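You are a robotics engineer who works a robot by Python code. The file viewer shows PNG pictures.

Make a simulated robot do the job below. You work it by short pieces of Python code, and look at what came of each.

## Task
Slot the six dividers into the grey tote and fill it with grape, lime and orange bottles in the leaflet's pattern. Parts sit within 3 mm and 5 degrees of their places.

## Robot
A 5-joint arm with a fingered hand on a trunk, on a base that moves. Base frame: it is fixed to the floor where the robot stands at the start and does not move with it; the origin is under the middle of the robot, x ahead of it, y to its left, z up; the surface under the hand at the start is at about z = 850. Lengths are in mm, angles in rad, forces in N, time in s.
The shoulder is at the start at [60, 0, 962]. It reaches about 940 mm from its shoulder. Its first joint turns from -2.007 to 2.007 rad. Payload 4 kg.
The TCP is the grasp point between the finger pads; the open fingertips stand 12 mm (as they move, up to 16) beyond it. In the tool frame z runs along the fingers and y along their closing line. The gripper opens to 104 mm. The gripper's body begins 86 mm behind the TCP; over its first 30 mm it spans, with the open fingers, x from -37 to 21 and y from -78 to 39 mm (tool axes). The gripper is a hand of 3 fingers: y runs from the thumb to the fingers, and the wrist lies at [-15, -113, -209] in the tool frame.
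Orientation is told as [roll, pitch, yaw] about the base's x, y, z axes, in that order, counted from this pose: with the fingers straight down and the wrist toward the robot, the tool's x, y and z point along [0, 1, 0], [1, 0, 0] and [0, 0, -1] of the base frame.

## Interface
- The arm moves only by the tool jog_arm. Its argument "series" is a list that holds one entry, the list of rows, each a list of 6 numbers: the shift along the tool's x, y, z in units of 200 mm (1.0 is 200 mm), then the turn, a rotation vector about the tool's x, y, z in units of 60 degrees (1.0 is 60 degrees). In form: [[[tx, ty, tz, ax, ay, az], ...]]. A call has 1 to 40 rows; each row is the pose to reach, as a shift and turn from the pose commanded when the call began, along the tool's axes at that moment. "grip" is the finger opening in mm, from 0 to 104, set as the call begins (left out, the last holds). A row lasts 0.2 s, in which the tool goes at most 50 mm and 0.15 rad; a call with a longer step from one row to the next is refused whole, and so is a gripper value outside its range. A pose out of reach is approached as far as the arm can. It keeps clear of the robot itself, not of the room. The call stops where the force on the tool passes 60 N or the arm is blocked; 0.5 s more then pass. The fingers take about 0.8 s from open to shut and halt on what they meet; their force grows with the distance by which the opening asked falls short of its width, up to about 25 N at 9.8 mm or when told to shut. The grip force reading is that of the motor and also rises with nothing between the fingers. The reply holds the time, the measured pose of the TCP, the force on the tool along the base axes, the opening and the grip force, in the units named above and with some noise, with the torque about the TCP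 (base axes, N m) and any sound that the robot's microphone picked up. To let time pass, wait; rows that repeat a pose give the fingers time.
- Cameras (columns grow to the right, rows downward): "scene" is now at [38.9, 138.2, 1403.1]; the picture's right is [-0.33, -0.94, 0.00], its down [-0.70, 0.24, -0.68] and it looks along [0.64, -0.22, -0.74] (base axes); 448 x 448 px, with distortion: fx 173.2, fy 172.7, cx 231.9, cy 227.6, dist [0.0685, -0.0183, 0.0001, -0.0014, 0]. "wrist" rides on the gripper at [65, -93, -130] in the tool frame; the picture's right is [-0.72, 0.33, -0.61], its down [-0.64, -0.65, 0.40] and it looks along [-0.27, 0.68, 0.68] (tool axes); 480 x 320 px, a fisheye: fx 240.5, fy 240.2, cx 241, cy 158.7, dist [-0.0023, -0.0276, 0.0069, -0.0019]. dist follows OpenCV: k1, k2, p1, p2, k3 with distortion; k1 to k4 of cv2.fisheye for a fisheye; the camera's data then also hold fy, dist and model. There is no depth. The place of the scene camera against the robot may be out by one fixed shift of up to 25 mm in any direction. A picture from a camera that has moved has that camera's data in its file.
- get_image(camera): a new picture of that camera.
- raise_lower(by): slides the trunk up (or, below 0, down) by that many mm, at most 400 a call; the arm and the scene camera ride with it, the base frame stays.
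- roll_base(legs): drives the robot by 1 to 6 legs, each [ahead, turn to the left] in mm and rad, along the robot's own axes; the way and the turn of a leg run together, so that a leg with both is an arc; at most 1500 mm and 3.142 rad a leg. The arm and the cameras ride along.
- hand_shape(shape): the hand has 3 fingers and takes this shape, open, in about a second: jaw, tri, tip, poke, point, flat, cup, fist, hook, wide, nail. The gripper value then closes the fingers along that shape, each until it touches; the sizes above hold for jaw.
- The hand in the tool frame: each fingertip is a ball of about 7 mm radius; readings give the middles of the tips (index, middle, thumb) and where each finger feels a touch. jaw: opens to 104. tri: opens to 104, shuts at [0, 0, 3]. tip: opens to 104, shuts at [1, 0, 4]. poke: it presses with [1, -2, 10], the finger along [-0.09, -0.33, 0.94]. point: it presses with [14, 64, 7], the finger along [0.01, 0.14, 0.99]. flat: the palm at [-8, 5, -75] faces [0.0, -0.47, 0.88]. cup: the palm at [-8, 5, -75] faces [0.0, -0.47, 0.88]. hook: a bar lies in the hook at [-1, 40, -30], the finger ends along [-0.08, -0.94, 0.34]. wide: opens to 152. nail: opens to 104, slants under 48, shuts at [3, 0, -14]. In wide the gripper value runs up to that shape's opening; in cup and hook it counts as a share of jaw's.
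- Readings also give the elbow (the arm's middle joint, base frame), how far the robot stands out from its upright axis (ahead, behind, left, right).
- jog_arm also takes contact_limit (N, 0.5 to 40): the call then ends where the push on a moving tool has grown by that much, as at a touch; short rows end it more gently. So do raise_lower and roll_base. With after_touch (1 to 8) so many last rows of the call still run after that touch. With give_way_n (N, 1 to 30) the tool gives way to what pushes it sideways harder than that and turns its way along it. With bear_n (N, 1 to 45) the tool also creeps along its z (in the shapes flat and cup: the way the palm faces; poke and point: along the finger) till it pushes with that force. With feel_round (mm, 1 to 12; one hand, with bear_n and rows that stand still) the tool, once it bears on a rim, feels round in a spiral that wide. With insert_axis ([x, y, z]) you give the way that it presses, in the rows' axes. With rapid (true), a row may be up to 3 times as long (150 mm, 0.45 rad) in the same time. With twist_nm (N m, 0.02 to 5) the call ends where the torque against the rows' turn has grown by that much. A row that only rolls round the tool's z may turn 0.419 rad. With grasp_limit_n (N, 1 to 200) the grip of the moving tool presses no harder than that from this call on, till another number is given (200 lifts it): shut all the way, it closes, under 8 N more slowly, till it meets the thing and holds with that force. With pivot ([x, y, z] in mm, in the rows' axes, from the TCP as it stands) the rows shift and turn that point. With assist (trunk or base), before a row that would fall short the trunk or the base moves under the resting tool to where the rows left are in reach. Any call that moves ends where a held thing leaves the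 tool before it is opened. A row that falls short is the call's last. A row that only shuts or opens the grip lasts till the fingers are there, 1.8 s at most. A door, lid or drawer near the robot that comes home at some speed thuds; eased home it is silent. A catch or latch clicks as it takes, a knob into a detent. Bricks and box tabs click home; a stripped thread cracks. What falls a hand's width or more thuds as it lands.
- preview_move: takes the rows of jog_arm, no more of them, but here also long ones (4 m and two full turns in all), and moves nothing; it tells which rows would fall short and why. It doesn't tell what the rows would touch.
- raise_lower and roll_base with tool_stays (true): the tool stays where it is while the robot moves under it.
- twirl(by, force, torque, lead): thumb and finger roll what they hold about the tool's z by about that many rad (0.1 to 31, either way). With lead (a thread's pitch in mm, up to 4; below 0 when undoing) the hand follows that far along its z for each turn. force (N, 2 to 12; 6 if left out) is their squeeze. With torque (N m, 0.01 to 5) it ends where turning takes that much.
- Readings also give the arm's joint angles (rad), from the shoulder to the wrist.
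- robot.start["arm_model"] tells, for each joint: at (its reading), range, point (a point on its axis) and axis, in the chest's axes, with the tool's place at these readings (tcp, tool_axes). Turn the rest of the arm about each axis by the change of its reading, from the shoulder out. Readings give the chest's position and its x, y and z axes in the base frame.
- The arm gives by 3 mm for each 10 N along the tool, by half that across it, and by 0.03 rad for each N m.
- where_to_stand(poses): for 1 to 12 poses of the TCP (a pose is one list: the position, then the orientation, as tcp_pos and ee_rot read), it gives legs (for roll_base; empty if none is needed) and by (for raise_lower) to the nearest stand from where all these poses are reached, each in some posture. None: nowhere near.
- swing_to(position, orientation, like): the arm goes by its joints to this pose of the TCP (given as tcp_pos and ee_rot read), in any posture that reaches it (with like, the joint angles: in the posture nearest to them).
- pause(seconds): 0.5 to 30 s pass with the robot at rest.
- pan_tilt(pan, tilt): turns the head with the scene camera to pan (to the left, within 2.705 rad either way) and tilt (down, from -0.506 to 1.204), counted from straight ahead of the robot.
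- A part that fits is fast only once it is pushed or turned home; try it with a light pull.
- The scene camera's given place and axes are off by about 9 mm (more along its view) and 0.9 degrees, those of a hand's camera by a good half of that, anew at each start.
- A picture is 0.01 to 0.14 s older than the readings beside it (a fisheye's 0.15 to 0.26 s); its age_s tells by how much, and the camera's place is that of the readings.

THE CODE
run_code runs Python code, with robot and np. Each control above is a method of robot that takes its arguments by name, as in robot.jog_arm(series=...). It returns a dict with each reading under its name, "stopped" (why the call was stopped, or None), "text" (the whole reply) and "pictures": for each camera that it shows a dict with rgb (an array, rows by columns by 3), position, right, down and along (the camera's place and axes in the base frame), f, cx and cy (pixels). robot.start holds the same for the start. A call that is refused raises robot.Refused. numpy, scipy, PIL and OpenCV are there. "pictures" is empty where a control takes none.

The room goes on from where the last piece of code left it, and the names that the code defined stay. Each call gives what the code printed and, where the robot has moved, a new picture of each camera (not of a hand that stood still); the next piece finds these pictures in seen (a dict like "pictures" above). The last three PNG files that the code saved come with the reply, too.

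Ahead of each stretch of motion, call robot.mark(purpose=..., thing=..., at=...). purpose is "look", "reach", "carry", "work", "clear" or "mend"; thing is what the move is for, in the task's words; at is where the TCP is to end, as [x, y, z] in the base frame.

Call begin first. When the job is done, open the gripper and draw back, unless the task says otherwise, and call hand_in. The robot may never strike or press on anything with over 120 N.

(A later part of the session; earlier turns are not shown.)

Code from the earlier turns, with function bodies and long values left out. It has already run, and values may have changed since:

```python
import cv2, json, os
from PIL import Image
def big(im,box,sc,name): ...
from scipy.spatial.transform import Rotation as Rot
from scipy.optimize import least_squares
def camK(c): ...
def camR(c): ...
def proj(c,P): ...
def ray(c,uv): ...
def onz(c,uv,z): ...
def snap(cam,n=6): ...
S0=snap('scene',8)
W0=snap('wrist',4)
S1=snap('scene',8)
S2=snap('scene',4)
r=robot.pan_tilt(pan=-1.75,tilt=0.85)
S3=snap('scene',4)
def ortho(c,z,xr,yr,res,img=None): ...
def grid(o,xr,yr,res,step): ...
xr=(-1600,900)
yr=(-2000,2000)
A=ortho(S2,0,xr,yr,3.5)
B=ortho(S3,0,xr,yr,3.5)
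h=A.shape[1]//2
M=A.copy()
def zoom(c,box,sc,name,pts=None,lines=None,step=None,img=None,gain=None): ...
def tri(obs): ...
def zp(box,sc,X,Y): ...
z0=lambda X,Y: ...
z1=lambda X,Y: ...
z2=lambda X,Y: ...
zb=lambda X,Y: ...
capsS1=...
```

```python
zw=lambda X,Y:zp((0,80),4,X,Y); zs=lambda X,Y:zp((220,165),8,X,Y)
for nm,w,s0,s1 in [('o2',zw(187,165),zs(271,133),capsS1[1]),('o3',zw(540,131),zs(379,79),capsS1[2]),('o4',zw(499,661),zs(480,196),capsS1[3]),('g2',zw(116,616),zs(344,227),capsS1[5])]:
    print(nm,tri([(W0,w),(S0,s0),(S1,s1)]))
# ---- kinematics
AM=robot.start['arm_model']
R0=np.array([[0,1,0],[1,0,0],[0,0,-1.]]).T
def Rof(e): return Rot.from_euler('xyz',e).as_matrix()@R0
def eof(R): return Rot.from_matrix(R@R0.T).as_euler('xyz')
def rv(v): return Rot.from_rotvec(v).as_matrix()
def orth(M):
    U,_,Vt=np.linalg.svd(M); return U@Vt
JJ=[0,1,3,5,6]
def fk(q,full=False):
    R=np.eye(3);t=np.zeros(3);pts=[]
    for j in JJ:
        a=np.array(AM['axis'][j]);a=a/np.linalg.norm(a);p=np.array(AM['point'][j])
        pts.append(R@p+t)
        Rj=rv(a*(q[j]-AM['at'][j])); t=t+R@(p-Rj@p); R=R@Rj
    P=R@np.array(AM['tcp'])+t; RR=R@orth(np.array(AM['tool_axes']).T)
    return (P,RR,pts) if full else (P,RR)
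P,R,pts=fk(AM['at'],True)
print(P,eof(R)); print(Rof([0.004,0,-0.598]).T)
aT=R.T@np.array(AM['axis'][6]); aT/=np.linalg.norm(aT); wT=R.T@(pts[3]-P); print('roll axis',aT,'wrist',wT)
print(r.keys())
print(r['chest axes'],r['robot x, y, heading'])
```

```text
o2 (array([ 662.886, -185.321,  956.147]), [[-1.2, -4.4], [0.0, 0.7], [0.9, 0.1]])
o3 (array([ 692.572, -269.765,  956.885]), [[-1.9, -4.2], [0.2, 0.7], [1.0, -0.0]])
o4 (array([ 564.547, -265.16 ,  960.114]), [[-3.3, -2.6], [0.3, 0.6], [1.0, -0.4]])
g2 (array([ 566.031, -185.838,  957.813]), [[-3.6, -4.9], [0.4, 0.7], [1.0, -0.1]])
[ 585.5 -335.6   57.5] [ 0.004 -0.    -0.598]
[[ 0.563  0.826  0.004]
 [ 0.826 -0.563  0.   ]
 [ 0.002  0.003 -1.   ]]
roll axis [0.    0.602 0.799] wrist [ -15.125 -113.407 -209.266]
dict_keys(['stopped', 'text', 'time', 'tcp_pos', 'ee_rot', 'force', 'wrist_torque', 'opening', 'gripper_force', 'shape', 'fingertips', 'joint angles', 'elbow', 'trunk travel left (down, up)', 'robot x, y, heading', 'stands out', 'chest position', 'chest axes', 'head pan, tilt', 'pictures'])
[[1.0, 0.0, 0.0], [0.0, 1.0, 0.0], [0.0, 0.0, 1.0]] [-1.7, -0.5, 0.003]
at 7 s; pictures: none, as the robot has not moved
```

```python
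def adj(c,e,shift=None):
    c2=dict(c);R=camR(c);p=c['position']+R@e[:3]
    if shift is not None: p=p+shift
    R=R@rv(e[3:6]); c2['position']=p;c2['right'],c2['down'],c2['along']=R.T
    return c2
capsS0={0:zs(135,157),1:zs(271,133),2:zs(379,79),3:zs(480,196),4:zs(208,260),5:zs(344,227),6:zs(288,367),7:zs(437,338),8:zs(580,302),9:zs(383,520),10:zs(546,471),12:zs(482,695)}
capsW0={1:zw(187,165),2:zw(540,131),3:zw(499,661),5:zw(116,616)}
rimobs={0:[(S0,z0(143,433)),(S1,z1(187,298)),(S2,z2(766,163))],1:[(S0,z0(826,240)),(S1,z1(942,374))],2:[(S0,z0(987,580)),(S1,z1(991,821))],3:[(S0,z0(140,903)),(S1,z1(76,709)),(S2,z2(253,144))]}
botobs={3:[(S0,z0(205,943)),(S1,z1(102,774)),(S2,z2(169,166))],2:[(S0,z0(975,650)),(S1,z1(925,886))]}
def corners(t,z):
    xc,yc,yaw,L,W=t[:5];Rz=rv([0,0,yaw])
    return np.array([[xc,yc,z]])+np.array([[W/2,L/2,0],[W/2,-L/2,0],[-W/2,-L/2,0],[-W/2,L/2,0]])@Rz.T
def res(x):
    es,sh,ew,t,zc,C=x[:6],x[6:9],x[9:15],x[15:22],x[22],x[23:].reshape(-1,2)
    o=[es[:3]/6,es[3:]/0.009,sh/12,ew[:3]/3,ew[3:]/0.005]
    A={id(c):adj(c,es,sh) for c in (S0,S1,S2)};Wc=adj(W0,ew)
    for i,ob in rimobs.items():
        for c,uv in ob:o.append((proj(A[id(c)],corners(t,t[5])[i])[0]-uv)/0.4)
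    for i,ob in botobs.items():
        for c,uv in ob:o.append((proj(A[id(c)],corners(t,t[6])[i])[0]-uv)/0.6)
    for i in range(13):
        Pp=[*C[i],zc]
        o.append((proj(A[id(S1)],Pp)[0]-capsS1[i])/0.4)
        if i in capsS0:o.append((proj(A[id(S0)],Pp)[0]-capsS0[i])/0.4)
        if i in capsW0:o.append((proj(Wc,Pp)[0]-capsW0[i])/0.7)
    return np.concatenate(o)
x0=np.r_[np.zeros(15),325,165,0,325,200,915,850,985,onz(S1,capsS1[:13],985)[:,:2].ravel()]
so=least_squares(res,x0,x_scale='jac');x=so.x;cov=np.linalg.inv(so.jac.T@so.jac);sd=np.sqrt(np.diag(cov))
print(so.cost*2,len(so.fun)-len(x));print('es',x[:6],'sh',x[6:9],'ew',x[9:15]);print('tote',x[15:22],sd[15:22],'zc',x[22],sd[22]);print(x[23:].reshape(-1,2).round(0).tolist())
ES,SH,EW=x[:6],x[6:9],x[9:15]
S1a=adj(S1,ES,SH);S2a=adj(S2,ES,SH);S3a=adj(S3,ES,SH);S0a=adj(S0,ES,SH)
zt=x[21]
for z in (x[20],x[20]+10,x[20]+20):
    print(round(z),'div tops',onz(S1a,[z1(207,211),z1(937,279),z1(238,169),z1(932,233),z1(157,114),z1(556,151),z1(582,154),z1(1006,194),z1(165,82),z1(1005,147)],z)[:,:2].round(0).tolist())
print('left table corner',onz(S2a,[[283,271],[261,68]],zt),onz(S1a,[[171,297]],zt))
print('legs',onz(S2a,[[258,293],[273,304],[253,171]],0),onz(S1a,[[203,315],[215,301]],0),onz(S3a,[[176,245],[176,201]],0))
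print('right table edge',onz(S3a,[[133,257],[150,162],[157,122],[135,262]],zt))
```

```text
21.667469075700545 54
es [ 6.757  6.281  1.566 -0.003  0.006  0.005] sh [5.77  5.564 1.941] ew [ 0.246  0.43   0.143 -0.001 -0.    -0.001]
tote [327.931 160.583   0.01  329.005 200.777 909.41  840.725] [ 7.518  6.563  0.006  6.885  4.447  9.585 10.899] zc 955.3098948360196 5.029698921953209
[[663.0, -107.0], [659.0, -188.0], [688.0, -273.0], [563.0, -269.0], [562.0, -109.0], [563.0, -189.0], [474.0, -114.0], [468.0, -190.0], [468.0, -270.0], [372.0, -111.0], [373.0, -192.0], [374.0, -272.0], [278.0, -104.0]]
909 div tops [[480.0, 329.0], [485.0, -4.0], [509.0, 320.0], [513.0, -4.0], [540.0, 366.0], [543.0, 170.0], [543.0, 158.0], [543.0, -39.0], [563.0, 367.0], [574.0, -41.0]]
919 div tops [[471.0, 325.0], [475.0, -0.0], [499.0, 317.0], [503.0, 0.0], [529.0, 362.0], [532.0, 171.0], [532.0, 158.0], [532.0, -34.0], [552.0, 363.0], [563.0, -36.0]]
929 div tops [[461.0, 322.0], [466.0, 4.0], [489.0, 314.0], [493.0, 4.0], [519.0, 358.0], [521.0, 171.0], [521.0, 159.0], [521.0, -30.0], [541.0, 359.0], [551.0, -32.0]]
left table corner [[ 105.142  379.282  840.725]
 [  98.259 1606.688  840.725]] [[110.442 373.573 840.725]]
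legs [[ 144.83   409.36     0.   ]
 [ 248.648  339.081    0.   ]
 [ 147.641 1626.663    0.   ]] [[148.351 403.753   0.   ]
 [248.829 338.042   0.   ]] [[  272.504  -994.34      0.   ]
 [  286.366 -1667.628     0.   ]]
right table edge [[  210.885  -321.642   840.725]
 [  227.209 -1016.966   840.725]
 [  237.285 -1693.708   840.725]
 [  200.301  -298.576   840.725]]
at 7 s; pictures: none, as the robot has not moved
```

```python
def arc(p,s,th):
    x,y,h=p
    c=s if abs(th)<1e-9 else 2*s/th*np.sin(th/2)
    return np.array([x+c*np.cos(h+th/2),y+c*np.sin(h+th/2),h+th])
def drive(p,legs):
    for s,th in legs:p=arc(p,s,th)
    return p
p0=np.array(r['robot x, y, heading'])
hL=np.radians(40); goal=np.array([-160-60*np.cos(hL),161-60*np.sin(hL),hL])
th1=-0.55
so=least_squares(lambda v:drive(p0,[(v[0],th1),(v[1],hL-p0[2]-th1)])[:2]-goal[:2],[-300,150])
legs=[[float(so.x[0]),th1],[float(so.x[1]),float(hL-p0[2]-th1)]]
print(legs,goal)
LOG=[]
def show(r):
    global last
    last=r; LOG.append({k:v for k,v in r.items() if k!='pictures'})
    print('t',r['time'],'stop',r['stopped'],'tcp',r['tcp_pos'],'rot',r['ee_rot'],'F',r['force'],'T',r['wrist_torque'],'open',r['opening'],'gf',r['gripper_force'])
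    print('   q',r['joint angles'],'base',r['robot x, y, heading'],'chest',r['chest position'])
    known=('time','tcp_pos','ee_rot','force:','wrist_torque','opening','gripper_force','shape','joint angles','elbow','trunk travel','robot x','stands out','chest ','head pan','fingertips')
    for l in r['text'].split('\n'):
        if not l.startswith(known): print('   >',l)
robot.mark(purpose="reach",thing="first long divider",at=[460,200,1150])
show(robot.raise_lower(by=130))
show(robot.pan_tilt(pan=-0.75,tilt=0.9))
show(robot.roll_base(legs=legs))
print(last['text'])
```

```text
[[-410.3147536434656, -0.55], [199.1546323294789, 1.2451317007977318]] [-205.963  122.433    0.698]
t 8.7 stop None tcp [585.3, -335.7, 1147.3] rot [0.004, 0.0, -0.598] F [0.9, 0.5, 0.0] T [0.02, -0.01, -0.02] open 103.7 gf 0.0
   q [0.593, 0.361, 0.0, 1.419, 0.0, 0.714, 0.005] base [-1.7, -0.5, 0.003] chest [0.0, 0.4, 1092.4]
t 10.3 stop None tcp [585.2, -335.7, 1147.7] rot [0.004, 0.0, -0.598] F [-0.5, -0.3, -1.2] T [-0.03, 0.04, 0.02] open 103.7 gf 0.1
   q [0.593, 0.361, 0.0, 1.419, 0.0, 0.716, 0.005] base [-1.7, -0.5, 0.003] chest [-0.1, 0.4, 1092.4]
t 16.5 stop None tcp [456.9, 235.1, 1150.1] rot [0.002, 0.0, 0.09] F [-0.3, 0.2, -0.8] T [0.02, 0.0, 0.0] open 103.7 gf 0.1
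   q [0.592, 0.363, 0.0, 1.417, 0.0, 0.716, 0.007] base [-208.9, 121.4, 0.684] chest [-208.1, 123.3, 1092.3]
time: 16.5
tcp_pos: [456.9, 235.1, 1150.1]
ee_rot: [0.002, 0.0, 0.09]
force: [-0.3, 0.2, -0.8]
wrist_torque: [0.02, 0.0, 0.0]
opening: 103.7
gripper_force: 0.1
shape: jaw
fingertips: [[6.2, 57.4, 3.1], [-10.8, 59.3, 4.3], [0.0, -59.3, 2.2]]
joint angles: [0.592, 0.363, 0.0, 1.417, 0.0, 0.716, 0.007]
elbow: [-10.3, 176.3, 1396.8]
trunk travel left (down, up): [-605.0, 385.0]
robot x, y, heading: [-208.9, 121.4, 0.684]
stands out: [649.0, 286.0, 326.0, 395.0]
chest position: [-208.1, 123.3, 1092.3]
chest axes: [[0.7728, 0.6346, -0.0001], [-0.6346, 0.7728, 0.0], [0.0, 0.0001, 1.0]]
head pan, tilt: [-0.75, 0.899]
at 17 s; pictures: scene, wrist
```

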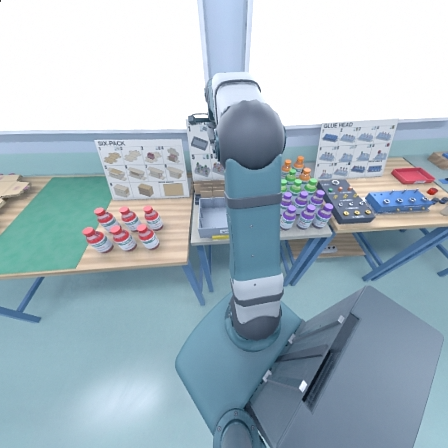

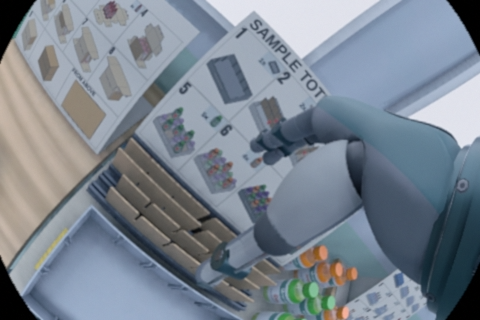

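```python
def wsnap(n=6):
    c=snap('wrist',n); c['tcp']=np.array(last['tcp_pos']); c['R']=Rof(last['ee_rot']); c['tips']=np.array(last['fingertips']); c['st']={k:v for k,v in last.items() if k!='pictures'}
    return c
W1=wsnap(); S4=snap('scene',6)
W0['tcp']=np.array(robot.start['tcp_pos']);W0['R']=Rof(robot.start['ee_rot']);W0['tips']=np.array(robot.start['fingertips'])
for W in (W0,W1):
    print(W['R'].T@(W['position']-W['tcp']), (W['R'].T@camR(W)).T.ravel())
zoom(W1,(0,120,280,320),4,'a.png',step=20,gain=(0,210))
xr=(200,640);yr=(-80,440)
Image.fromarray(grid(ortho(W1,905,xr,yr,0.5),xr,yr,0.5,50)).save('b.png')
zoom(W1,(170,70,400,310),4,'c.png',step=20,gain=(0,210),pts=proj(W1,W1['tcp']+W1['tips']@W1['R'].T))
```

```text
[  64.291  -93.416 -128.844] [-0.719  0.327 -0.613 -0.641 -0.652  0.404 -0.268  0.684  0.679]
[  65.064  -93.956 -128.67 ] [-0.722  0.325 -0.611 -0.638 -0.653  0.407 -0.267  0.684  0.679]
at 17 s; pictures: a.png, b.png, c.png
```

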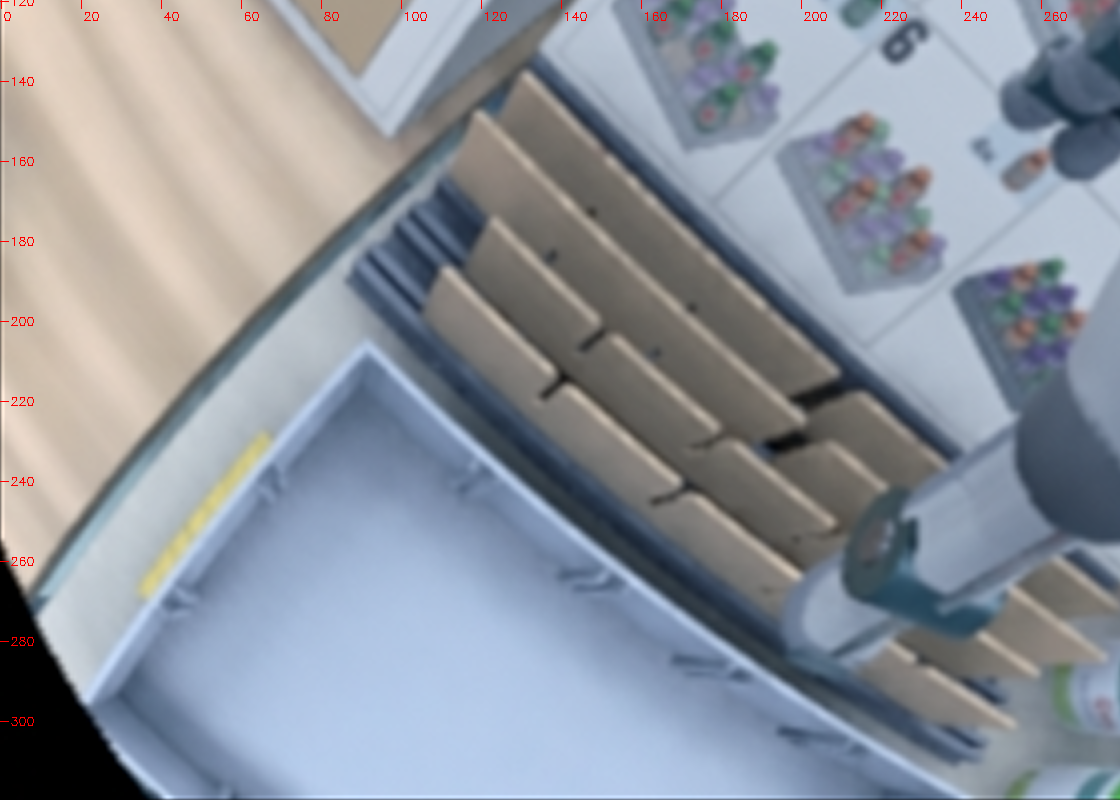

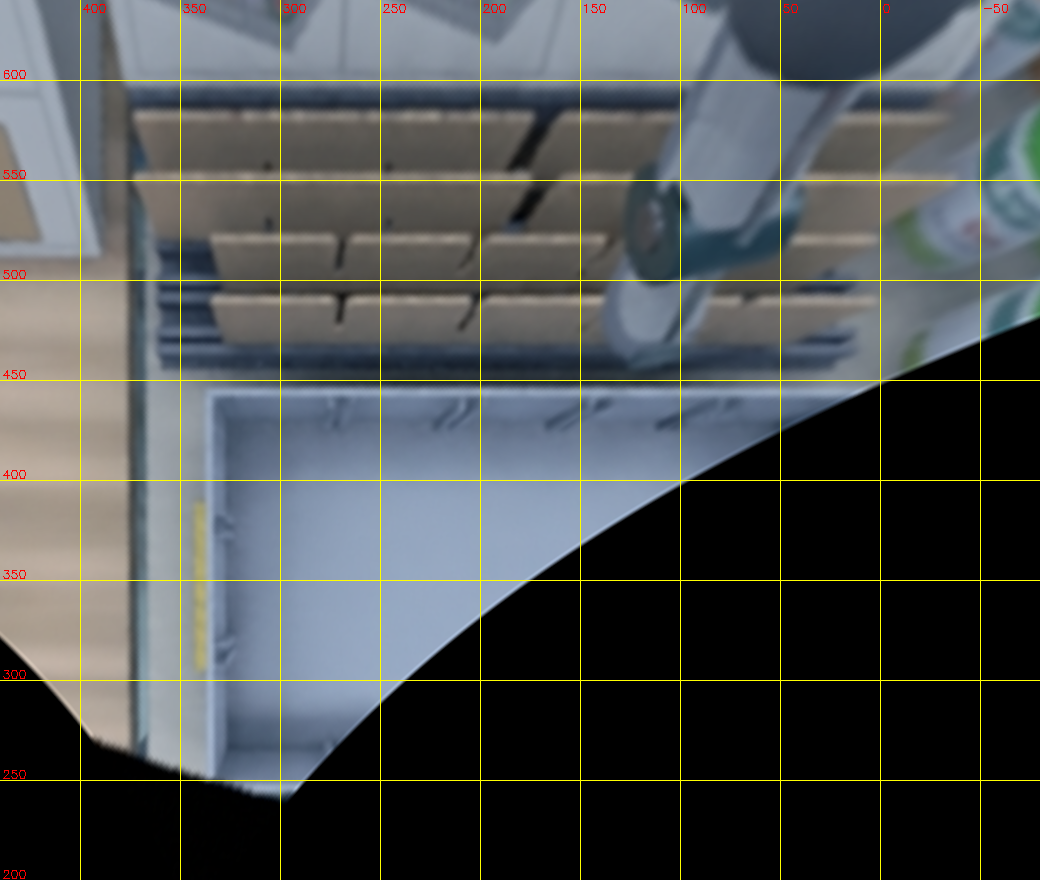

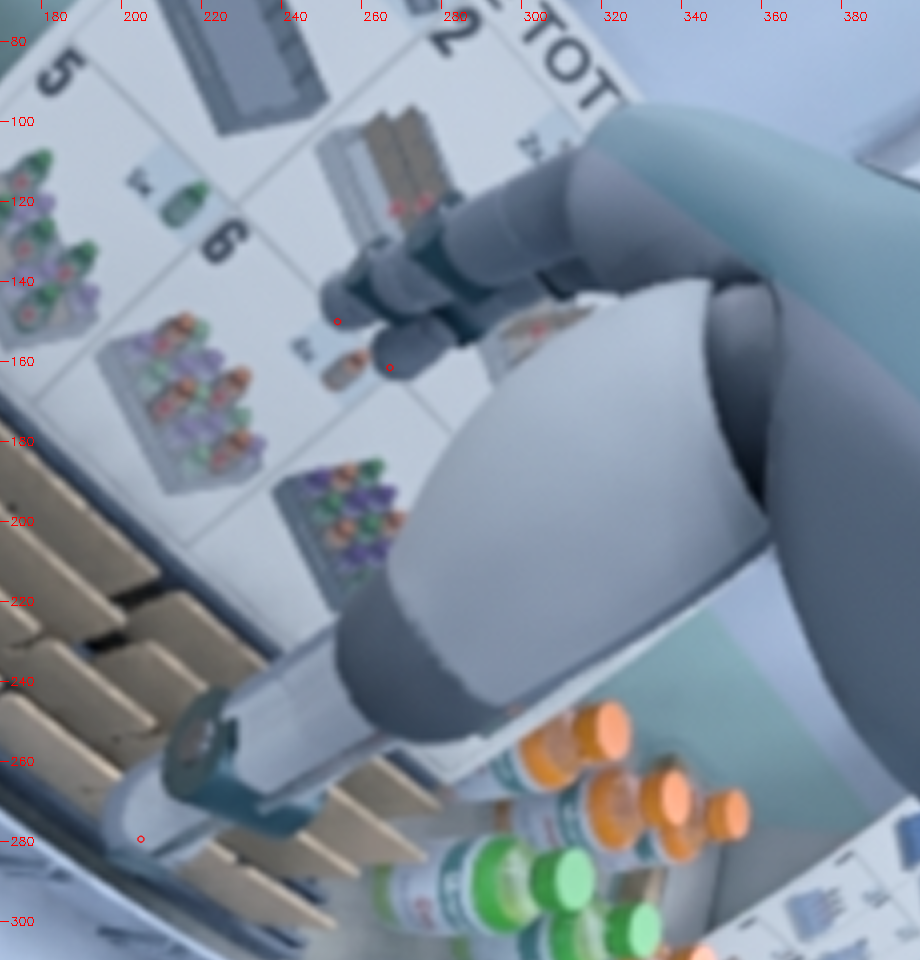

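```python
a0=R0@aT
def shoulder(st=None):
    st=st or last
    return np.array(st['chest position'])+60*np.array(st['chest axes'][0])
def Rabg(az,b,g): return rv([0,0,az])@rv([0,b,0])@rv(a0*g)@R0
def feas(P,b,g,S=None):
    S=shoulder() if S is None else S
    d=np.array(P[:2])-S[:2]; lat=(Rabg(0,b,g)@wT)[1]
    az=np.arctan2(d[1],d[0])+np.arcsin(lat/np.hypot(*d))
    return Rabg(az,b,g),az
def bg_of(R):
    a=R@aT; az=np.arctan2(a[1],a[0]); b=np.arctan2(-a[2],np.hypot(a[0],a[1]))-np.arctan2(-a0[2],a0[0])
    M=rv([0,b,0]).T@rv([0,0,az]).T@R@R0.T
    return b,float(Rot.from_matrix(M).as_rotvec()@a0),az
def bg_normal(P,n,S=None,x0=(0,0)):
    n=np.array(n,float);n/=np.linalg.norm(n)
    so=least_squares(lambda v:feas(P,v[0],v[1],S)[0][:,1]-n,x0); return so.x
CMD={}
def sync():
    CMD['P']=np.array(last['tcp_pos'],float);CMD['R']=Rof(last['ee_rot'])
def rows_of(poses):
    P0,Rc=CMD['P'],CMD['R']
    return [[*map(float,Rc.T@(P-P0)/200),*map(float,Rot.from_matrix(Rc.T@R).as_rotvec()/(np.pi/3))] for P,R in poses]
def plan(wps,v=30,blend=25,w=0.1,ease=True):
    # wps: [x,y,z,beta,gamma(,speed)] ; rounded corners, speed in mm per row
    b,g,_=bg_of(CMD['R']); pts=[np.r_[CMD['P'],b,g]]+[np.array(q[:5],float) for q in wps]
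    sp=[q[5] if len(q)>5 else v for q in wps]
    dense=[pts[0]];ds=[]
    def add(q,s): dense.append(q);ds.append(s)
    for i in range(1,len(pts)):
        a,c=pts[i-1],pts[i]
        if i<len(pts)-1:
            n=pts[i+1];L1=np.linalg.norm((c-a)[:3]);L2=np.linalg.norm((n-c)[:3]);bl=min(blend,L1/2,L2/2)
            q0=c+(a-c)*bl/max(L1,1e-6);q1=c+(n-c)*bl/max(L2,1e-6);st=dense[-1]
            for t in np.linspace(0,1,41)[1:]:add(st+(q0-st)*t,sp[i-1])
            for t in np.linspace(0,1,21)[1:]:add((1-t)**2*q0+2*t*(1-t)*c+t*t*q1,sp[i-1]+(sp[i]-sp[i-1])*t)
        else:
            st=dense[-1]
            for t in np.linspace(0,1,41)[1:]:add(st+(c-st)*t,sp[i-1])
    D=np.array(dense);Rs=[feas(q[:3],q[3],q[4])[0] for q in D]
    dl=np.linalg.norm(np.diff(D[:,:3],axis=0),axis=1);da=np.array([np.linalg.norm(Rot.from_matrix(Rs[i].T@Rs[i+1]).as_rotvec()) for i in range(len(Rs)-1)])
    T=np.r_[0,np.cumsum(np.maximum(dl/np.array(ds),da/w)+1e-9)];Tt=T[-1]
    if ease and Tt>2:
        n=int(np.ceil(Tt+1.5));ra=1.5;k=Tt/(n-ra);tt=np.arange(1,n+1.)
        ts=np.where(tt<ra,k*tt**2/(2*ra),np.where(tt>n-ra,Tt-k*(n-tt)**2/(2*ra),k*(tt-ra/2)))
    else:
        n=max(1,int(np.ceil(Tt-1e-6)));ts=np.arange(1,n+1.)*Tt/n
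    out=[]
    for t in ts:
        q=np.array([np.interp(t,T,D[:,j]) for j in range(5)]);out.append((q[:3],feas(q[:3],q[3],q[4])[0]))
    return out
def run(poses,**kw):
    assert len(poses)<=40,len(poses)
    r=robot.jog_arm(series=[rows_of(poses)],**kw);show(r)
    CMD['P'],CMD['R']=np.array(poses[-1][0]),poses[-1][1]
    e=np.array(r['tcp_pos'])-CMD['P'];er=Rot.from_matrix(Rof(r['ee_rot'])@CMD['R'].T).as_rotvec()
    print('   err',e.round(1),er.round(4))
    if r['stopped']: sync()
    return r
def prev(poses):
    r=robot.preview_move(series=[rows_of(poses)]);print('preview:',r['text']);return r
sync();print(bg_of(CMD['R']),feas(CMD['P'],0,0.007)[1],shoulder())
b,g=bg_normal([465,168,1030],[1,0,0]);print(b,g)
pp=plan([[465,168,1030,b,g]],v=25);print(len(pp));prev(pp)
robot.mark(purpose="reach",thing="first long divider",at=[490,168,900])
run(pp,grip=18)
W2=wsnap()
zoom(W2,(0,40,320,320),3.5,'a.png',step=20,gain=(0,210),pts=proj(W2,W2['tcp']+W2['tips']@W2['R'].T))
xr=(250,640);yr=(-80,440)
Image.fromarray(grid(ortho(W2,905,xr,yr,0.5),xr,yr,0.5,50)).save('b.png')
print(last['fingertips'])
```

```text
(np.float64(-2.6674556130590332e-06), 0.0033286333229010858, np.float64(0.0926607941007605)) 0.09393642081640105 [-161.732  161.376 1092.294]
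-6.0398926556222494e-05 -0.015861359668456455
8
preview: every row is in reach
fingertips at the last pose, as now bent (base frame): [[523.0, 174.0, 1026.0], [524.0, 157.0, 1025.0], [406.0, 168.0, 1027.0]]
t 18.6 stop None tcp [464.2, 169.2, 1029.0] rot [-0.005, -0.004, 0.0] F [0.5, -0.1, -0.8] T [0.01, 0.0, 0.01] open 18.2 gf 0.0
   q [0.698, 0.466, 0.0, 1.613, 0.0, 0.415, -0.014] base [-208.9, 121.3, 0.684] chest [-208.2, 123.2, 1092.3]
   > joints allow a turn about the tool's z of: [0.0, 0.0]
   err [-0.8  1.2 -1. ] [ 0.004 -0.004  0.   ]
[[5.5, 16.3, 4.4], [-10.6, 16.1, 3.8], [-0.6, -17.1, 3.6]]
at 19 s; pictures: scene, wrist, a.png, b.png
```

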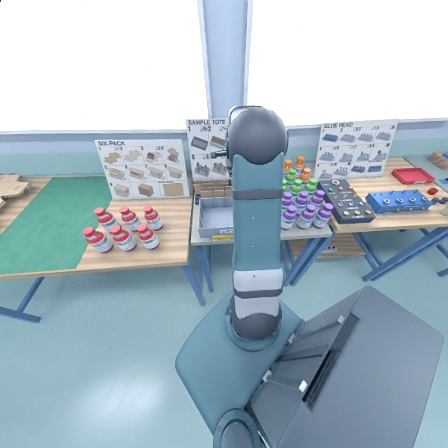

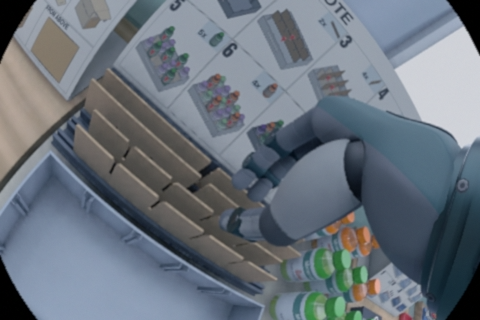

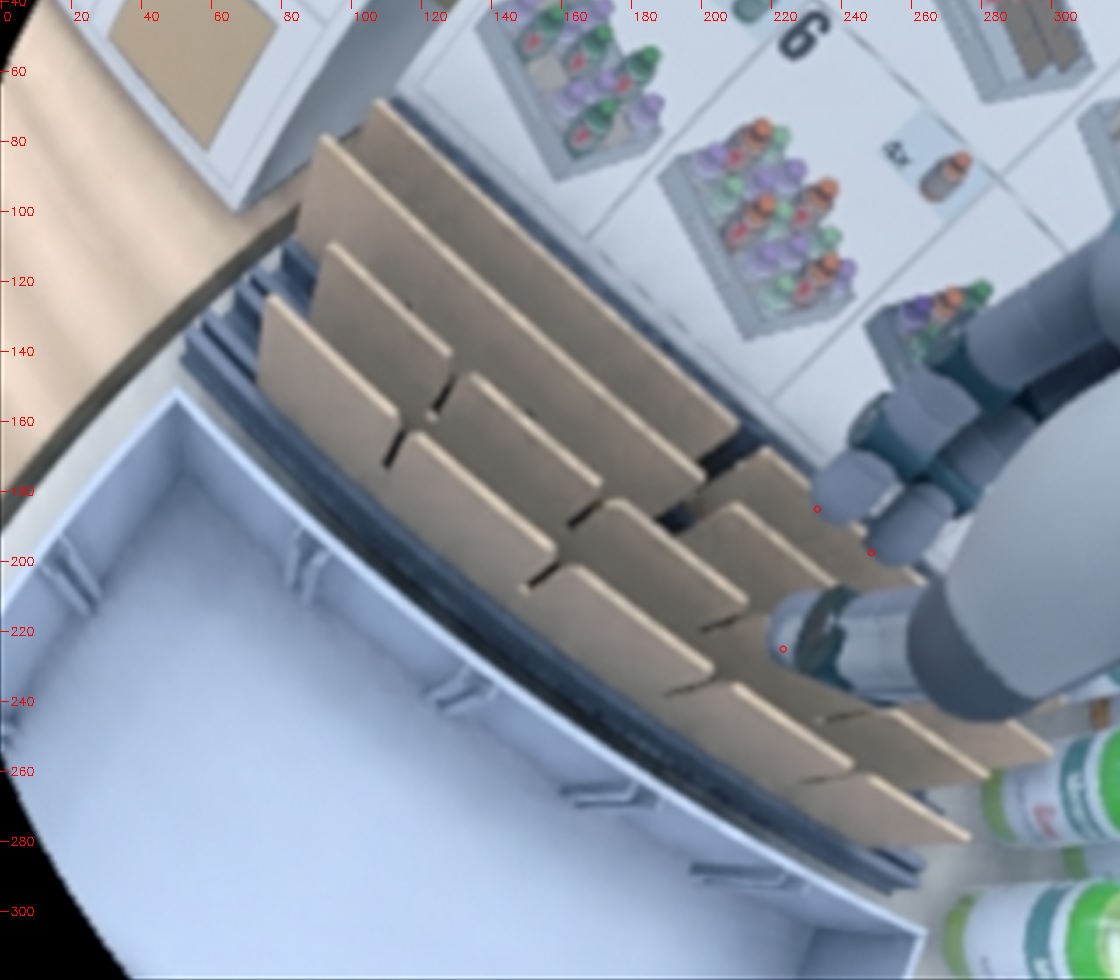

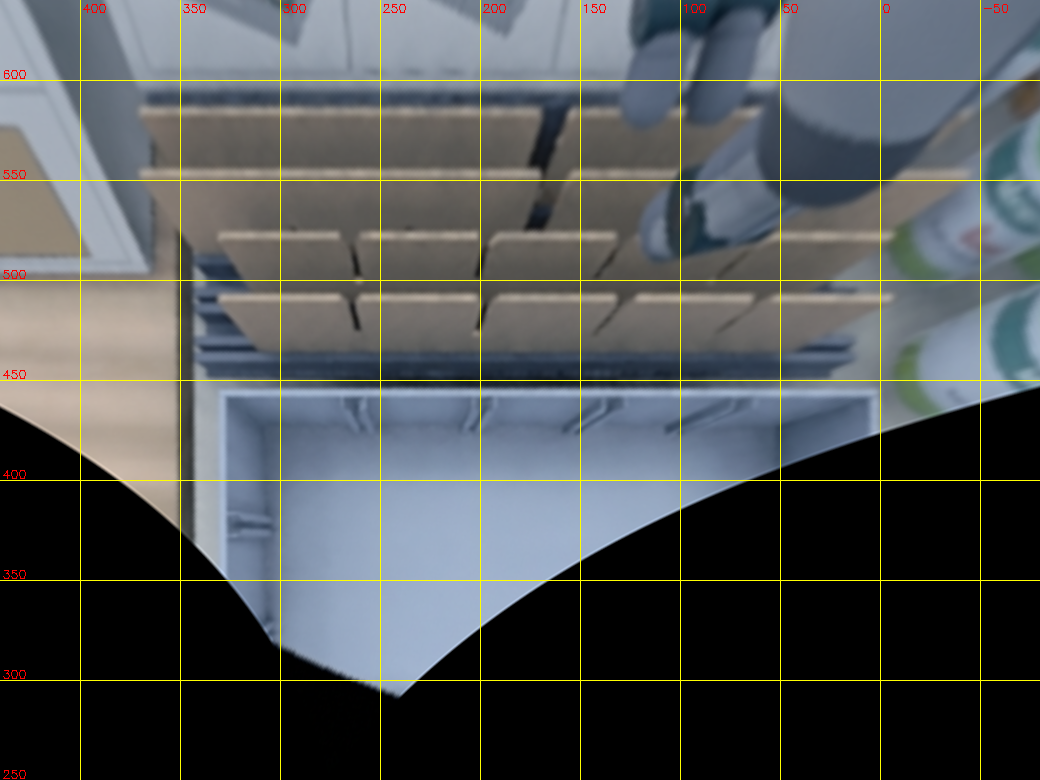

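```python
def ball(c,P,r=7):
    d=P-c['position'];d/=np.linalg.norm(d);u=np.cross(d,[0,0,1]);u/=np.linalg.norm(u);v=np.cross(d,u)
    q=[P+r*(np.cos(t)*u+np.sin(t)*v) for t in np.linspace(0,2*np.pi,17)]
    return [(q[i],q[i+1]) for i in range(16)]
def tipballs(W,c=None):
    L=[]
    for t in W['tips']:L+=ball(c or W,W['tcp']+W['R']@t)
    return L
zoom(W2,(205,135,305,250),9,'a.png',step=10,gain=(0,180),lines=tipballs(W2))
a=zoom(W1,(235,115,305,180),9,None,step=10,gain=(0,210),lines=tipballs(W1));b=zoom(W1,(180,235,250,300),9,None,step=10,gain=(0,210),lines=tipballs(W1))
Image.fromarray(np.hstack([a,b])).save('b.png')
zoom(W2,(35,60,165,220),7,'c.png',step=10,gain=(0,220))
print(W2['R'].T@(W2['position']-W2['tcp']), (W2['R'].T@camR(W2)).T.ravel())
```

```text
[  63.246  -92.578 -130.889] [-0.717  0.328 -0.615 -0.642 -0.654  0.4   -0.271  0.682  0.68 ]
at 19 s; pictures: a.png, b.png, c.png
```

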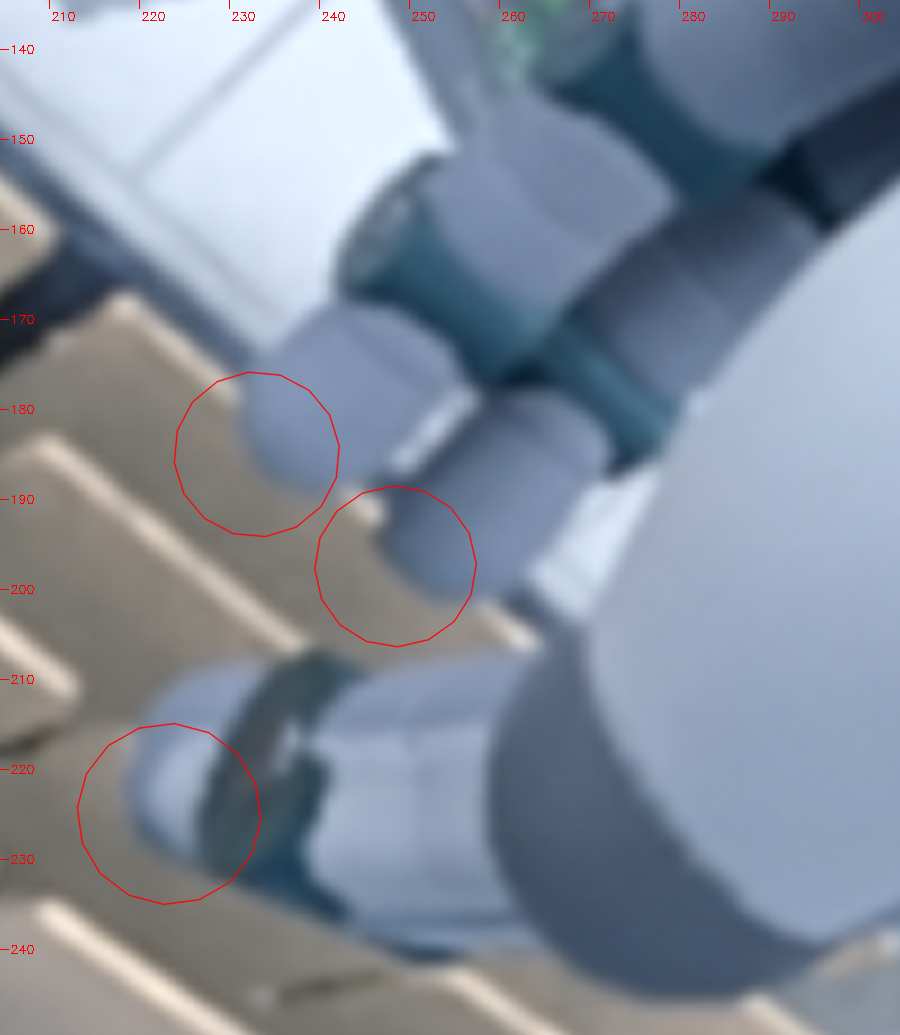

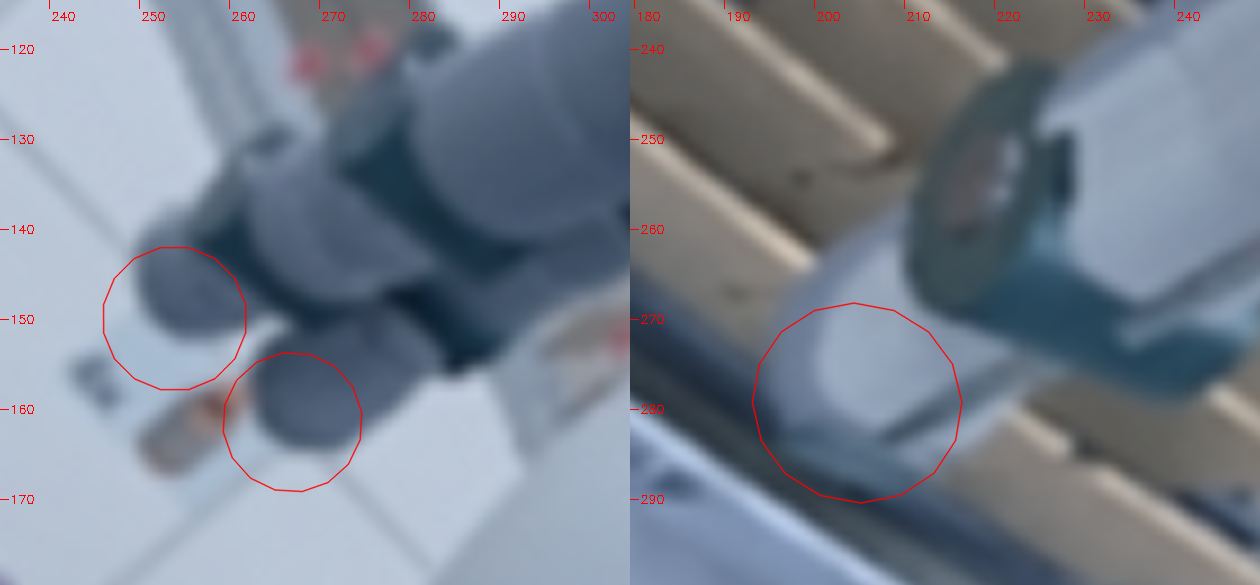

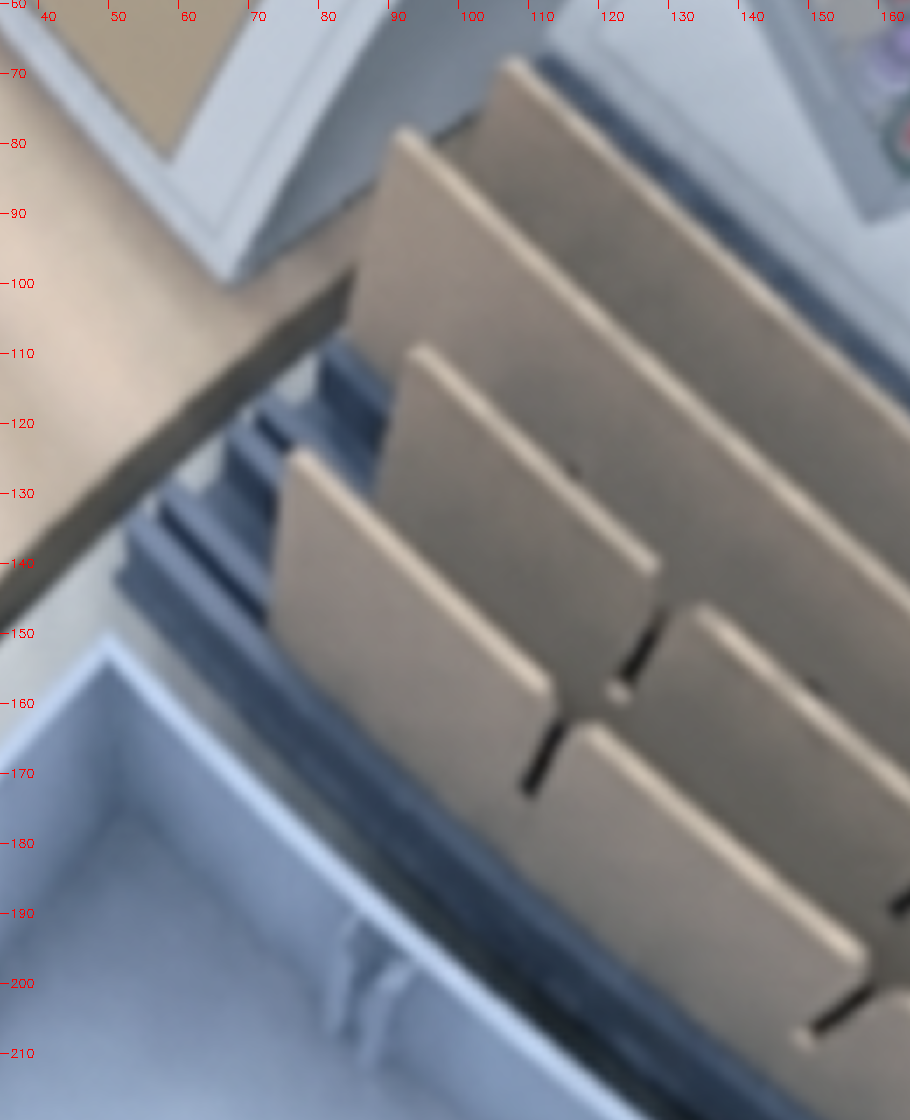

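```python
def virt(c,look,f=400,size=(900,900),up=(1,0,0.3)):
    z=np.array(look,float)-c['position'];z/=np.linalg.norm(z);x=np.cross(z,up);x/=np.linalg.norm(x);y=np.cross(z,x)
    U,V=np.meshgrid(np.arange(size[0])-size[0]/2,np.arange(size[1])-size[1]/2)
    D=U[...,None]/f*x+V[...,None]/f*y+z
    uv=proj(c,c['position']+100*D.reshape(-1,3)).astype(np.float32).reshape(size[1],size[0],2)
    return cv2.remap(c['f32'],uv[...,0],uv[...,1],cv2.INTER_CUBIC),uv
def patch(c,P,n,ext=14,res=0.7):
    n=np.array(n,float);n/=np.linalg.norm(n);u=np.cross([0,0,1] if abs(n[2])<0.9 else [1,0,0],n);u/=np.linalg.norm(u);v=np.cross(n,u)
    s=np.arange(-ext,ext+1e-6,res);A,B=np.meshgrid(s,s)
    uv=proj(c,(P+A[...,None]*u+B[...,None]*v).reshape(-1,3)).astype(np.float32).reshape(len(s),len(s),2)
    return cv2.remap(c['f32'].mean(2),uv[...,0],uv[...,1],cv2.INTER_CUBIC),u,v
def match(ca,uva,cb,P0,n,ext=12,srch=10,res=0.6):
    n=np.array(n,float);d=ray(ca,uva)[0];P=ca['position']+d*((np.array(P0)-ca['position'])@n)/(d@n)
    T,u,v=patch(ca,P,n,round(ext/res)*res,res);k=round(srch/res);I,_,_=patch(cb,P,n,(round(ext/res)+k)*res,res)
    m=cv2.matchTemplate(I,T,cv2.TM_CCOEFF_NORMED);j,i=np.unravel_index(m.argmax(),m.shape)
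    if min(i,j)==0 or i==m.shape[1]-1 or j==m.shape[0]-1:return None,0,0
    f=m[j-1:j+2,i-1:i+2].astype(float);gq=np.array([f[1,2]-f[1,0],f[2,1]-f[0,1]])/2
    hxy=(f[2,2]+f[0,0]-f[0,2]-f[2,0])/4;H=np.array([[f[1,2]+f[1,0]-2*f[1,1],hxy],[hxy,f[2,1]+f[0,1]-2*f[1,1]]])
    dd=-np.linalg.solve(H,gq)
    return proj(cb,P+(i+dd[0]-k)*res*u+(j+dd[1]-k)*res*v)[0],m.max(),np.linalg.eigvalsh(-H)[0]
zc_=lambda X,Y:zp((35,60),7,X,Y); za=lambda X,Y:zp((0,40),3.5,X,Y)
pts2={'BL':zc_(107,643),'d1L':zc_(297,453),'d2L':zc_(417,350),'d3L':zc_(403,133),'d4L':zc_(512,64),'d1s1':zc_(566,710),'d2s1':zc_(678,588),'d1s2':za(563,560),'d2s2':za(606,492),'d3m':za(704,476),'d4m':za(737,428),'d1R':za(968,837),'d2R':za(988,774),'d3R':za(1051,752)}
MM=[]
for k,uv in pts2.items():
    m,sc,cv_=match(W2,uv,W1,[0,0,905],[0,0,1],ext=7)
    if m is None: print(k,'none');continue
    print(k,round(float(sc),2),onz(W2,uv,905)[0][:2].round(1),onz(W1,m,905)[0][:2].round(1),tri([(W1,m),(W2,uv)]));MM.append((k,m,uv))
# leaflet
for uv in [za(783,30),za(762,132),za(823,190),za(590,130),za(897,155),za(945,180),za(645,62),za(590,237),za(560,180),za(752,335)]:
    m,sc,cv_=match(W2,uv,W1,[640,0,900],[-0.87,0,0.5],ext=12,srch=35)
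    if m is None: print('none');continue
    print(round(float(sc),2),tri([(W1,m),(W2,uv)]))
```

```text
BL 0.96 [443.7 329.2] [443.5 335.4] (array([449.51 , 338.   , 882.047]), [[0.3, -0.3], [-0.5, 0.4]])
d1L 0.76 [491.2 330.5] [489.4 334.2] (array([494.457, 334.806, 894.814]), [[0.8, -0.4], [-1.1, 0.5]])
d2L 0.85 [522.  330.5] [520.5 334. ] (array([525.67 , 334.364, 896.355]), [[0.8, -0.2], [-1.0, 0.4]])
d3L 0.71 [553.7 369.5] [551.5 371.3] (array([554.004, 371.197, 902.594]), [[0.7, -0.2], [-0.9, 0.3]])
d4L 0.74 [584.4 369.1] [582.2 370.6] (array([584.103, 370.208, 903.813]), [[0.7, -0.1], [-0.8, 0.2]])
d1s1 0.88 [491.1 265.2] [490.  270.6] (array([498.509, 268.555, 885.567]), [[1.0, -0.3], [-1.4, 0.5]])
d2s1 0.87 [522.8 265.3] [521.5 269.2] (array([527.674, 267.556, 894.255]), [[0.9, -0.2], [-1.3, 0.3]])
d1s2 0.86 [490.4 196.6] [489.5 202.1] (array([498.464, 195.375, 884.268]), [[1.3, -0.0], [-1.7, 0.2]])
d2s2 0.88 [521.6 197.6] [519.8 202.5] (array([525.346, 198.241, 895.749]), [[1.3, 0.1], [-1.8, -0.0]])
d3m 0.76 [554.3 170.4] [553.1 178.5] (array([561.578, 170.898, 892.094]), [[1.9, 0.6], [-2.6, -0.7]])
d4m 0.96 [582.8 169.2] [580.6 173.7] (array([582.129, 171.262, 904.297]), [[1.1, 0.4], [-1.5, -0.4]])
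d1R 0.89 [491.4  -5. ] [489.9   1.7] (array([478.603,  23.231, 934.046]), [[0.2, 0.7], [-0.3, -1.0]])
d2R 0.83 [523.   -5.9] [521.3   1.2] (array([509.701,  18.214, 928.956]), [[0.3, 0.9], [-0.6, -1.1]])
d3R 0.93 [552.9 -42.7] [550.  -35.8] (array([538.166, -18.057, 926.601]), [[0.2, 0.6], [-0.4, -0.7]])
0.97 (array([ 666.09 ,  265.823, 1000.108]), [[1.2, 0.3], [-1.6, -0.3]])
0.99 (array([649.069, 243.465, 969.33 ]), [[1.2, 0.3], [-1.6, -0.3]])
0.99 (array([648.602, 210.043, 969.453]), [[1.2, 0.4], [-1.6, -0.5]])
0.96 (array([628.636, 296.286, 927.417]), [[1.1, 0.1], [-1.4, -0.0]])
0.98 (array([661.707, 199.444, 997.174]), [[1.2, 0.5], [-1.6, -0.6]])
0.96 (array([ 662.363,  179.568, 1004.215]), [[1.2, 0.6], [-1.6, -0.7]])
0.99 (array([645.069, 297.556, 959.224]), [[1.1, 0.1], [-1.4, -0.1]])
0.98 (array([614.434, 266.951, 895.676]), [[0.9, 0.0], [-1.2, -0.0]])
0.99 (array([617.264, 292.432, 905.927]), [[1.0, 0.0], [-1.3, 0.0]])
0.99 (array([619.224, 189.151, 911.859]), [[1.2, 0.4], [-1.6, -0.4]])
at 19 s; pictures: none, as the robot has not moved
```

```python
def shiftof(a,b,box=(60,60,200,280)):
    x0,y0,x1,y1=box
    A=a.astype(np.float32).mean(2)[y0:y1,x0:x1];B=b.astype(np.float32).mean(2)[y0:y1,x0:x1]
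    return np.round(cv2.phaseCorrelate(A,B,cv2.createHanningWindow(A.shape[::-1],cv2.CV_32F))[0],2)
p_move=last['pictures']['wrist'];print(p_move['position'],p_move['age_s'],W2['ps'],W2['age_s'],seen['wrist']['position'])
print(shiftof(p_move['rgb'],W2['f32']),shiftof(seen['wrist']['rgb'],W2['f32']))
show(robot.pause(seconds=0.5))
W2b=wsnap();print(W2b['position'],W2b['age_s'],shiftof(W2['f32'],W2b['f32']))
print(W2b['R'].T@(W2b['position']-W2b['tcp']), (W2b['R'].T@camR(W2b)).T.ravel())
```

```text
Traceback (most recent call last):
  File "code14", line 6, in <module>
    p_move=last['pictures']['wrist'];print(p_move['position'],p_move['age_s'],W2['ps'],W2['age_s'],seen['wrist']['position'])
           ~~~~~~~~~~~~~~~~^^^^^^^^^
KeyError: 'wrist'
at 19 s; pictures: none, as the robot has not moved
```

```python
print(W2['ps'],W2['age_s'],seen['wrist']['position'],seen['wrist']['age_s'])
print(shiftof(seen['wrist']['rgb'],W2['f32']))
show(robot.pause(seconds=0.5))
W2b=wsnap();print(W2b['position'],W2b['age_s'],shiftof(W2['f32'],W2b['f32']))
print(W2b['R'].T@(W2b['position']-W2b['tcp']), (W2b['R'].T@camR(W2b)).T.ravel())
print(W1['ps'],W1['age_s'])
```

```text
[array([ 371.1,  233.1, 1159.2]), array([ 371.1,  233.1, 1159.2]), array([ 371.1,  233.1, 1159.2]), array([ 371.1,  233.1, 1159.2]), array([ 371.1,  233.1, 1159.2]), array([ 371.1,  233.1, 1159.2])] 0.245 [ 371.1  233.1 1159.2] 0.245
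[0.   0.49]
t 19.1 stop None tcp [464.1, 169.5, 1029.1] rot [-0.005, -0.004, 0.0] F [0.3, 0.1, -0.2] T [0.0, 0.0, 0.04] open 18.2 gf 0.1
   q [0.698, 0.466, 0.0, 1.613, 0.0, 0.415, -0.014] base [-208.9, 121.3, 0.684] chest [-208.2, 123.1, 1092.3]
   > mean force: [-0.06, 0.01, 0.03]
[ 370.9  233.4 1159.3] 0.221 [0.09 0.11]
[  63.246  -92.678 -130.89 ] [-0.717  0.328 -0.615 -0.642 -0.654  0.4   -0.271  0.682  0.68 ]
[array([ 357.5,  291.2, 1278.9]), array([ 357.5,  291.2, 1278.9]), array([ 357.5,  291.2, 1278.9]), array([ 357.5,  291.2, 1278.9]), array([ 357.5,  291.2, 1278.9]), array([ 357.5,  291.2, 1278.9])] 0.251
at 19 s; pictures: scene, wrist
```

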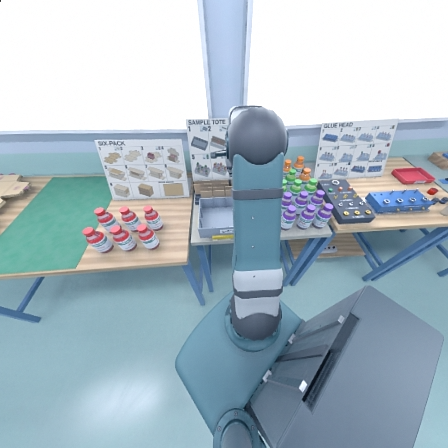

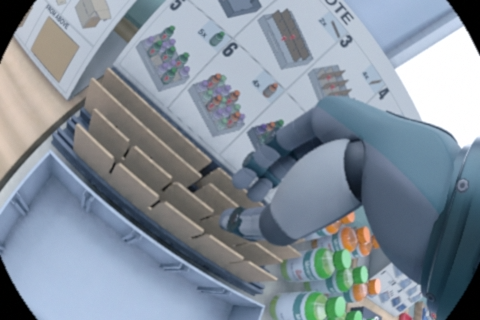

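```python
def relpose(W): return W['R'].T@(W['position']-W['tcp']), W['R'].T@camR(W)
pm=np.mean([relpose(W)[0] for W in (W0,W1,W2)],0);Rm=orth(np.mean([relpose(W)[1] for W in (W0,W1,W2)],0))
for W in (W0,W1,W2): print((relpose(W)[0]-pm).round(2),Rot.from_matrix(relpose(W)[1]@Rm.T).as_rotvec().round(4))
def fromtcp(W,p=None,R=None):
    c=dict(W);c['position']=W['tcp']+W['R']@(pm if p is None else p);c['right'],c['down'],c['along']=(W['R']@(Rm if R is None else R)).T;return c
def chestR(st): return orth(np.array(st['chest axes']).T)
def fromq(W):
    st=W['st'];P,R=fk(st['joint angles']);Rc=chestR(st);P=np.array(st['chest position'])+Rc@P;R=Rc@R
    print('  fk-tcp',(P-W['tcp']).round(1),Rot.from_matrix(R@W['R'].T).as_rotvec().round(4))
    c=dict(W);c['position']=P+R@pm;c['right'],c['down'],c['along']=(R@Rm).T;return c
for nm,(A,B) in dict(cam=(W1,W2),tcp=(fromtcp(W1),fromtcp(W2)),q=(fromq(W1),fromq(W2))).items():
    print(nm)
    for k,m,uv in MM:
        if k in('BL','d2L','d4L','d2s2','d4m','d2R'):print('  ',k,(onz(A,m,905)[0]-onz(B,uv,905)[0])[:2].round(1),tri([(A,m),(B,uv)]))
```

```text
[ 0.09 -0.1   0.62] [-0.001 -0.    -0.001]
[ 0.86 -0.64  0.8 ] [-0.002  0.004  0.001]
[-0.95  0.74 -1.42] [ 0.002 -0.004  0.   ]
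  fk-tcp [ 0.6  1.  -0.1] [0.002 0.    0.   ]
  fk-tcp [1.6 0.2 0.7] [-0.004  0.002  0.001]
cam
   BL [-0.2  6.2] (array([449.51 , 338.   , 882.047]), [[0.3, -0.3], [-0.5, 0.4]])
   d2L [-1.4  3.5] (array([525.67 , 334.364, 896.355]), [[0.8, -0.2], [-1.0, 0.4]])
   d4L [-2.3  1.5] (array([584.103, 370.208, 903.813]), [[0.7, -0.1], [-0.8, 0.2]])
   d2s2 [-1.8  4.9] (array([525.346, 198.241, 895.749]), [[1.3, 0.1], [-1.8, -0.0]])
   d4m [-2.2  4.5] (array([582.129, 171.262, 904.297]), [[1.1, 0.4], [-1.5, -0.4]])
   d2R [-1.7  7.1] (array([509.701,  18.214, 928.956]), [[0.3, 0.9], [-0.6, -1.1]])
tcp
   BL [0.6 2.6] (array([445.998, 334.397, 895.372]), [[-0.0, 0.0], [0.0, -0.0]])
   d2L [-0.4 -0.1] (array([520.692, 331.819, 905.799]), [[0.1, -0.0], [-0.1, 0.0]])
   d4L [-1.3 -2.1] (array([578.744, 367.367, 911.063]), [[-0.0, 0.0], [0.1, -0.0]])
   d2s2 [-0.1  0.6] (array([521.462, 199.549, 903.27 ]), [[0.1, 0.0], [-0.2, 0.0]])
   d4m [-0. -0.] (array([581.571, 171.415, 905.054]), [[-0.0, -0.0], [0.0, 0.0]])
   d2R [ 1. -0.] (array([524.328,  -5.904, 900.741]), [[0.1, 0.1], [-0.1, -0.2]])
q
   BL [-0.   4.3] (array([448.486, 336.614, 889.082]), [[0.2, -0.2], [-0.3, 0.2]])
   d2L [-0.9  1.6] (array([523.827, 333.575, 901.378]), [[0.4, -0.1], [-0.6, 0.2]])
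   d4L [-1.6 -0.2] (array([582.317, 369.45 , 907.163]), [[0.3, -0.1], [-0.4, 0.1]])
   d2s2 [-1.1  2.4] (array([523.287, 199.879, 901.627]), [[0.7, 0.0], [-1.0, -0.0]])
   d4m [-1.3  1.8] (array([581.878, 172.356, 906.011]), [[0.5, 0.1], [-0.7, -0.2]])
   d2R [-0.8  3.2] (array([517.651,   7.535, 915.98 ]), [[0.2, 0.4], [-0.2, -0.5]])
at 19 s; pictures: none, as the robot has not moved
```

```python
b,g=bg_normal([489,164,940],[1,0,0])
run(plan([[489,164,940,b,g]],v=22))
W3=wsnap()
c=fromtcp(W3)
zoom(W3,(0,0,360,320),3,'a.png',step=20,gain=(0,220),lines=None)
xr=(350,620);yr=(-60,400)
Image.fromarray(grid(ortho(c,905,xr,yr,0.4),xr,yr,0.4,50)).save('b.png')
print(relpose(W3)[0])
```

```text
t 20.6 stop None tcp [488.3, 165.9, 939.2] rot [-0.007, -0.002, -0.002] F [0.5, 0.7, -0.9] T [0.0, 0.0, 0.0] open 18.2 gf 0.0
   q [0.703, 0.654, 0.0, 1.585, 0.0, 0.258, -0.017] base [-208.9, 121.3, 0.684] chest [-208.1, 123.1, 1092.3]
   > joints allow a turn about the tool's z of: [0.0, 0.0]
   err [-0.7  1.9 -0.8] [ 0.006 -0.002 -0.002]
[  64.715  -93.275 -128.543]
at 21 s; pictures: scene, wrist, a.png, b.png
```

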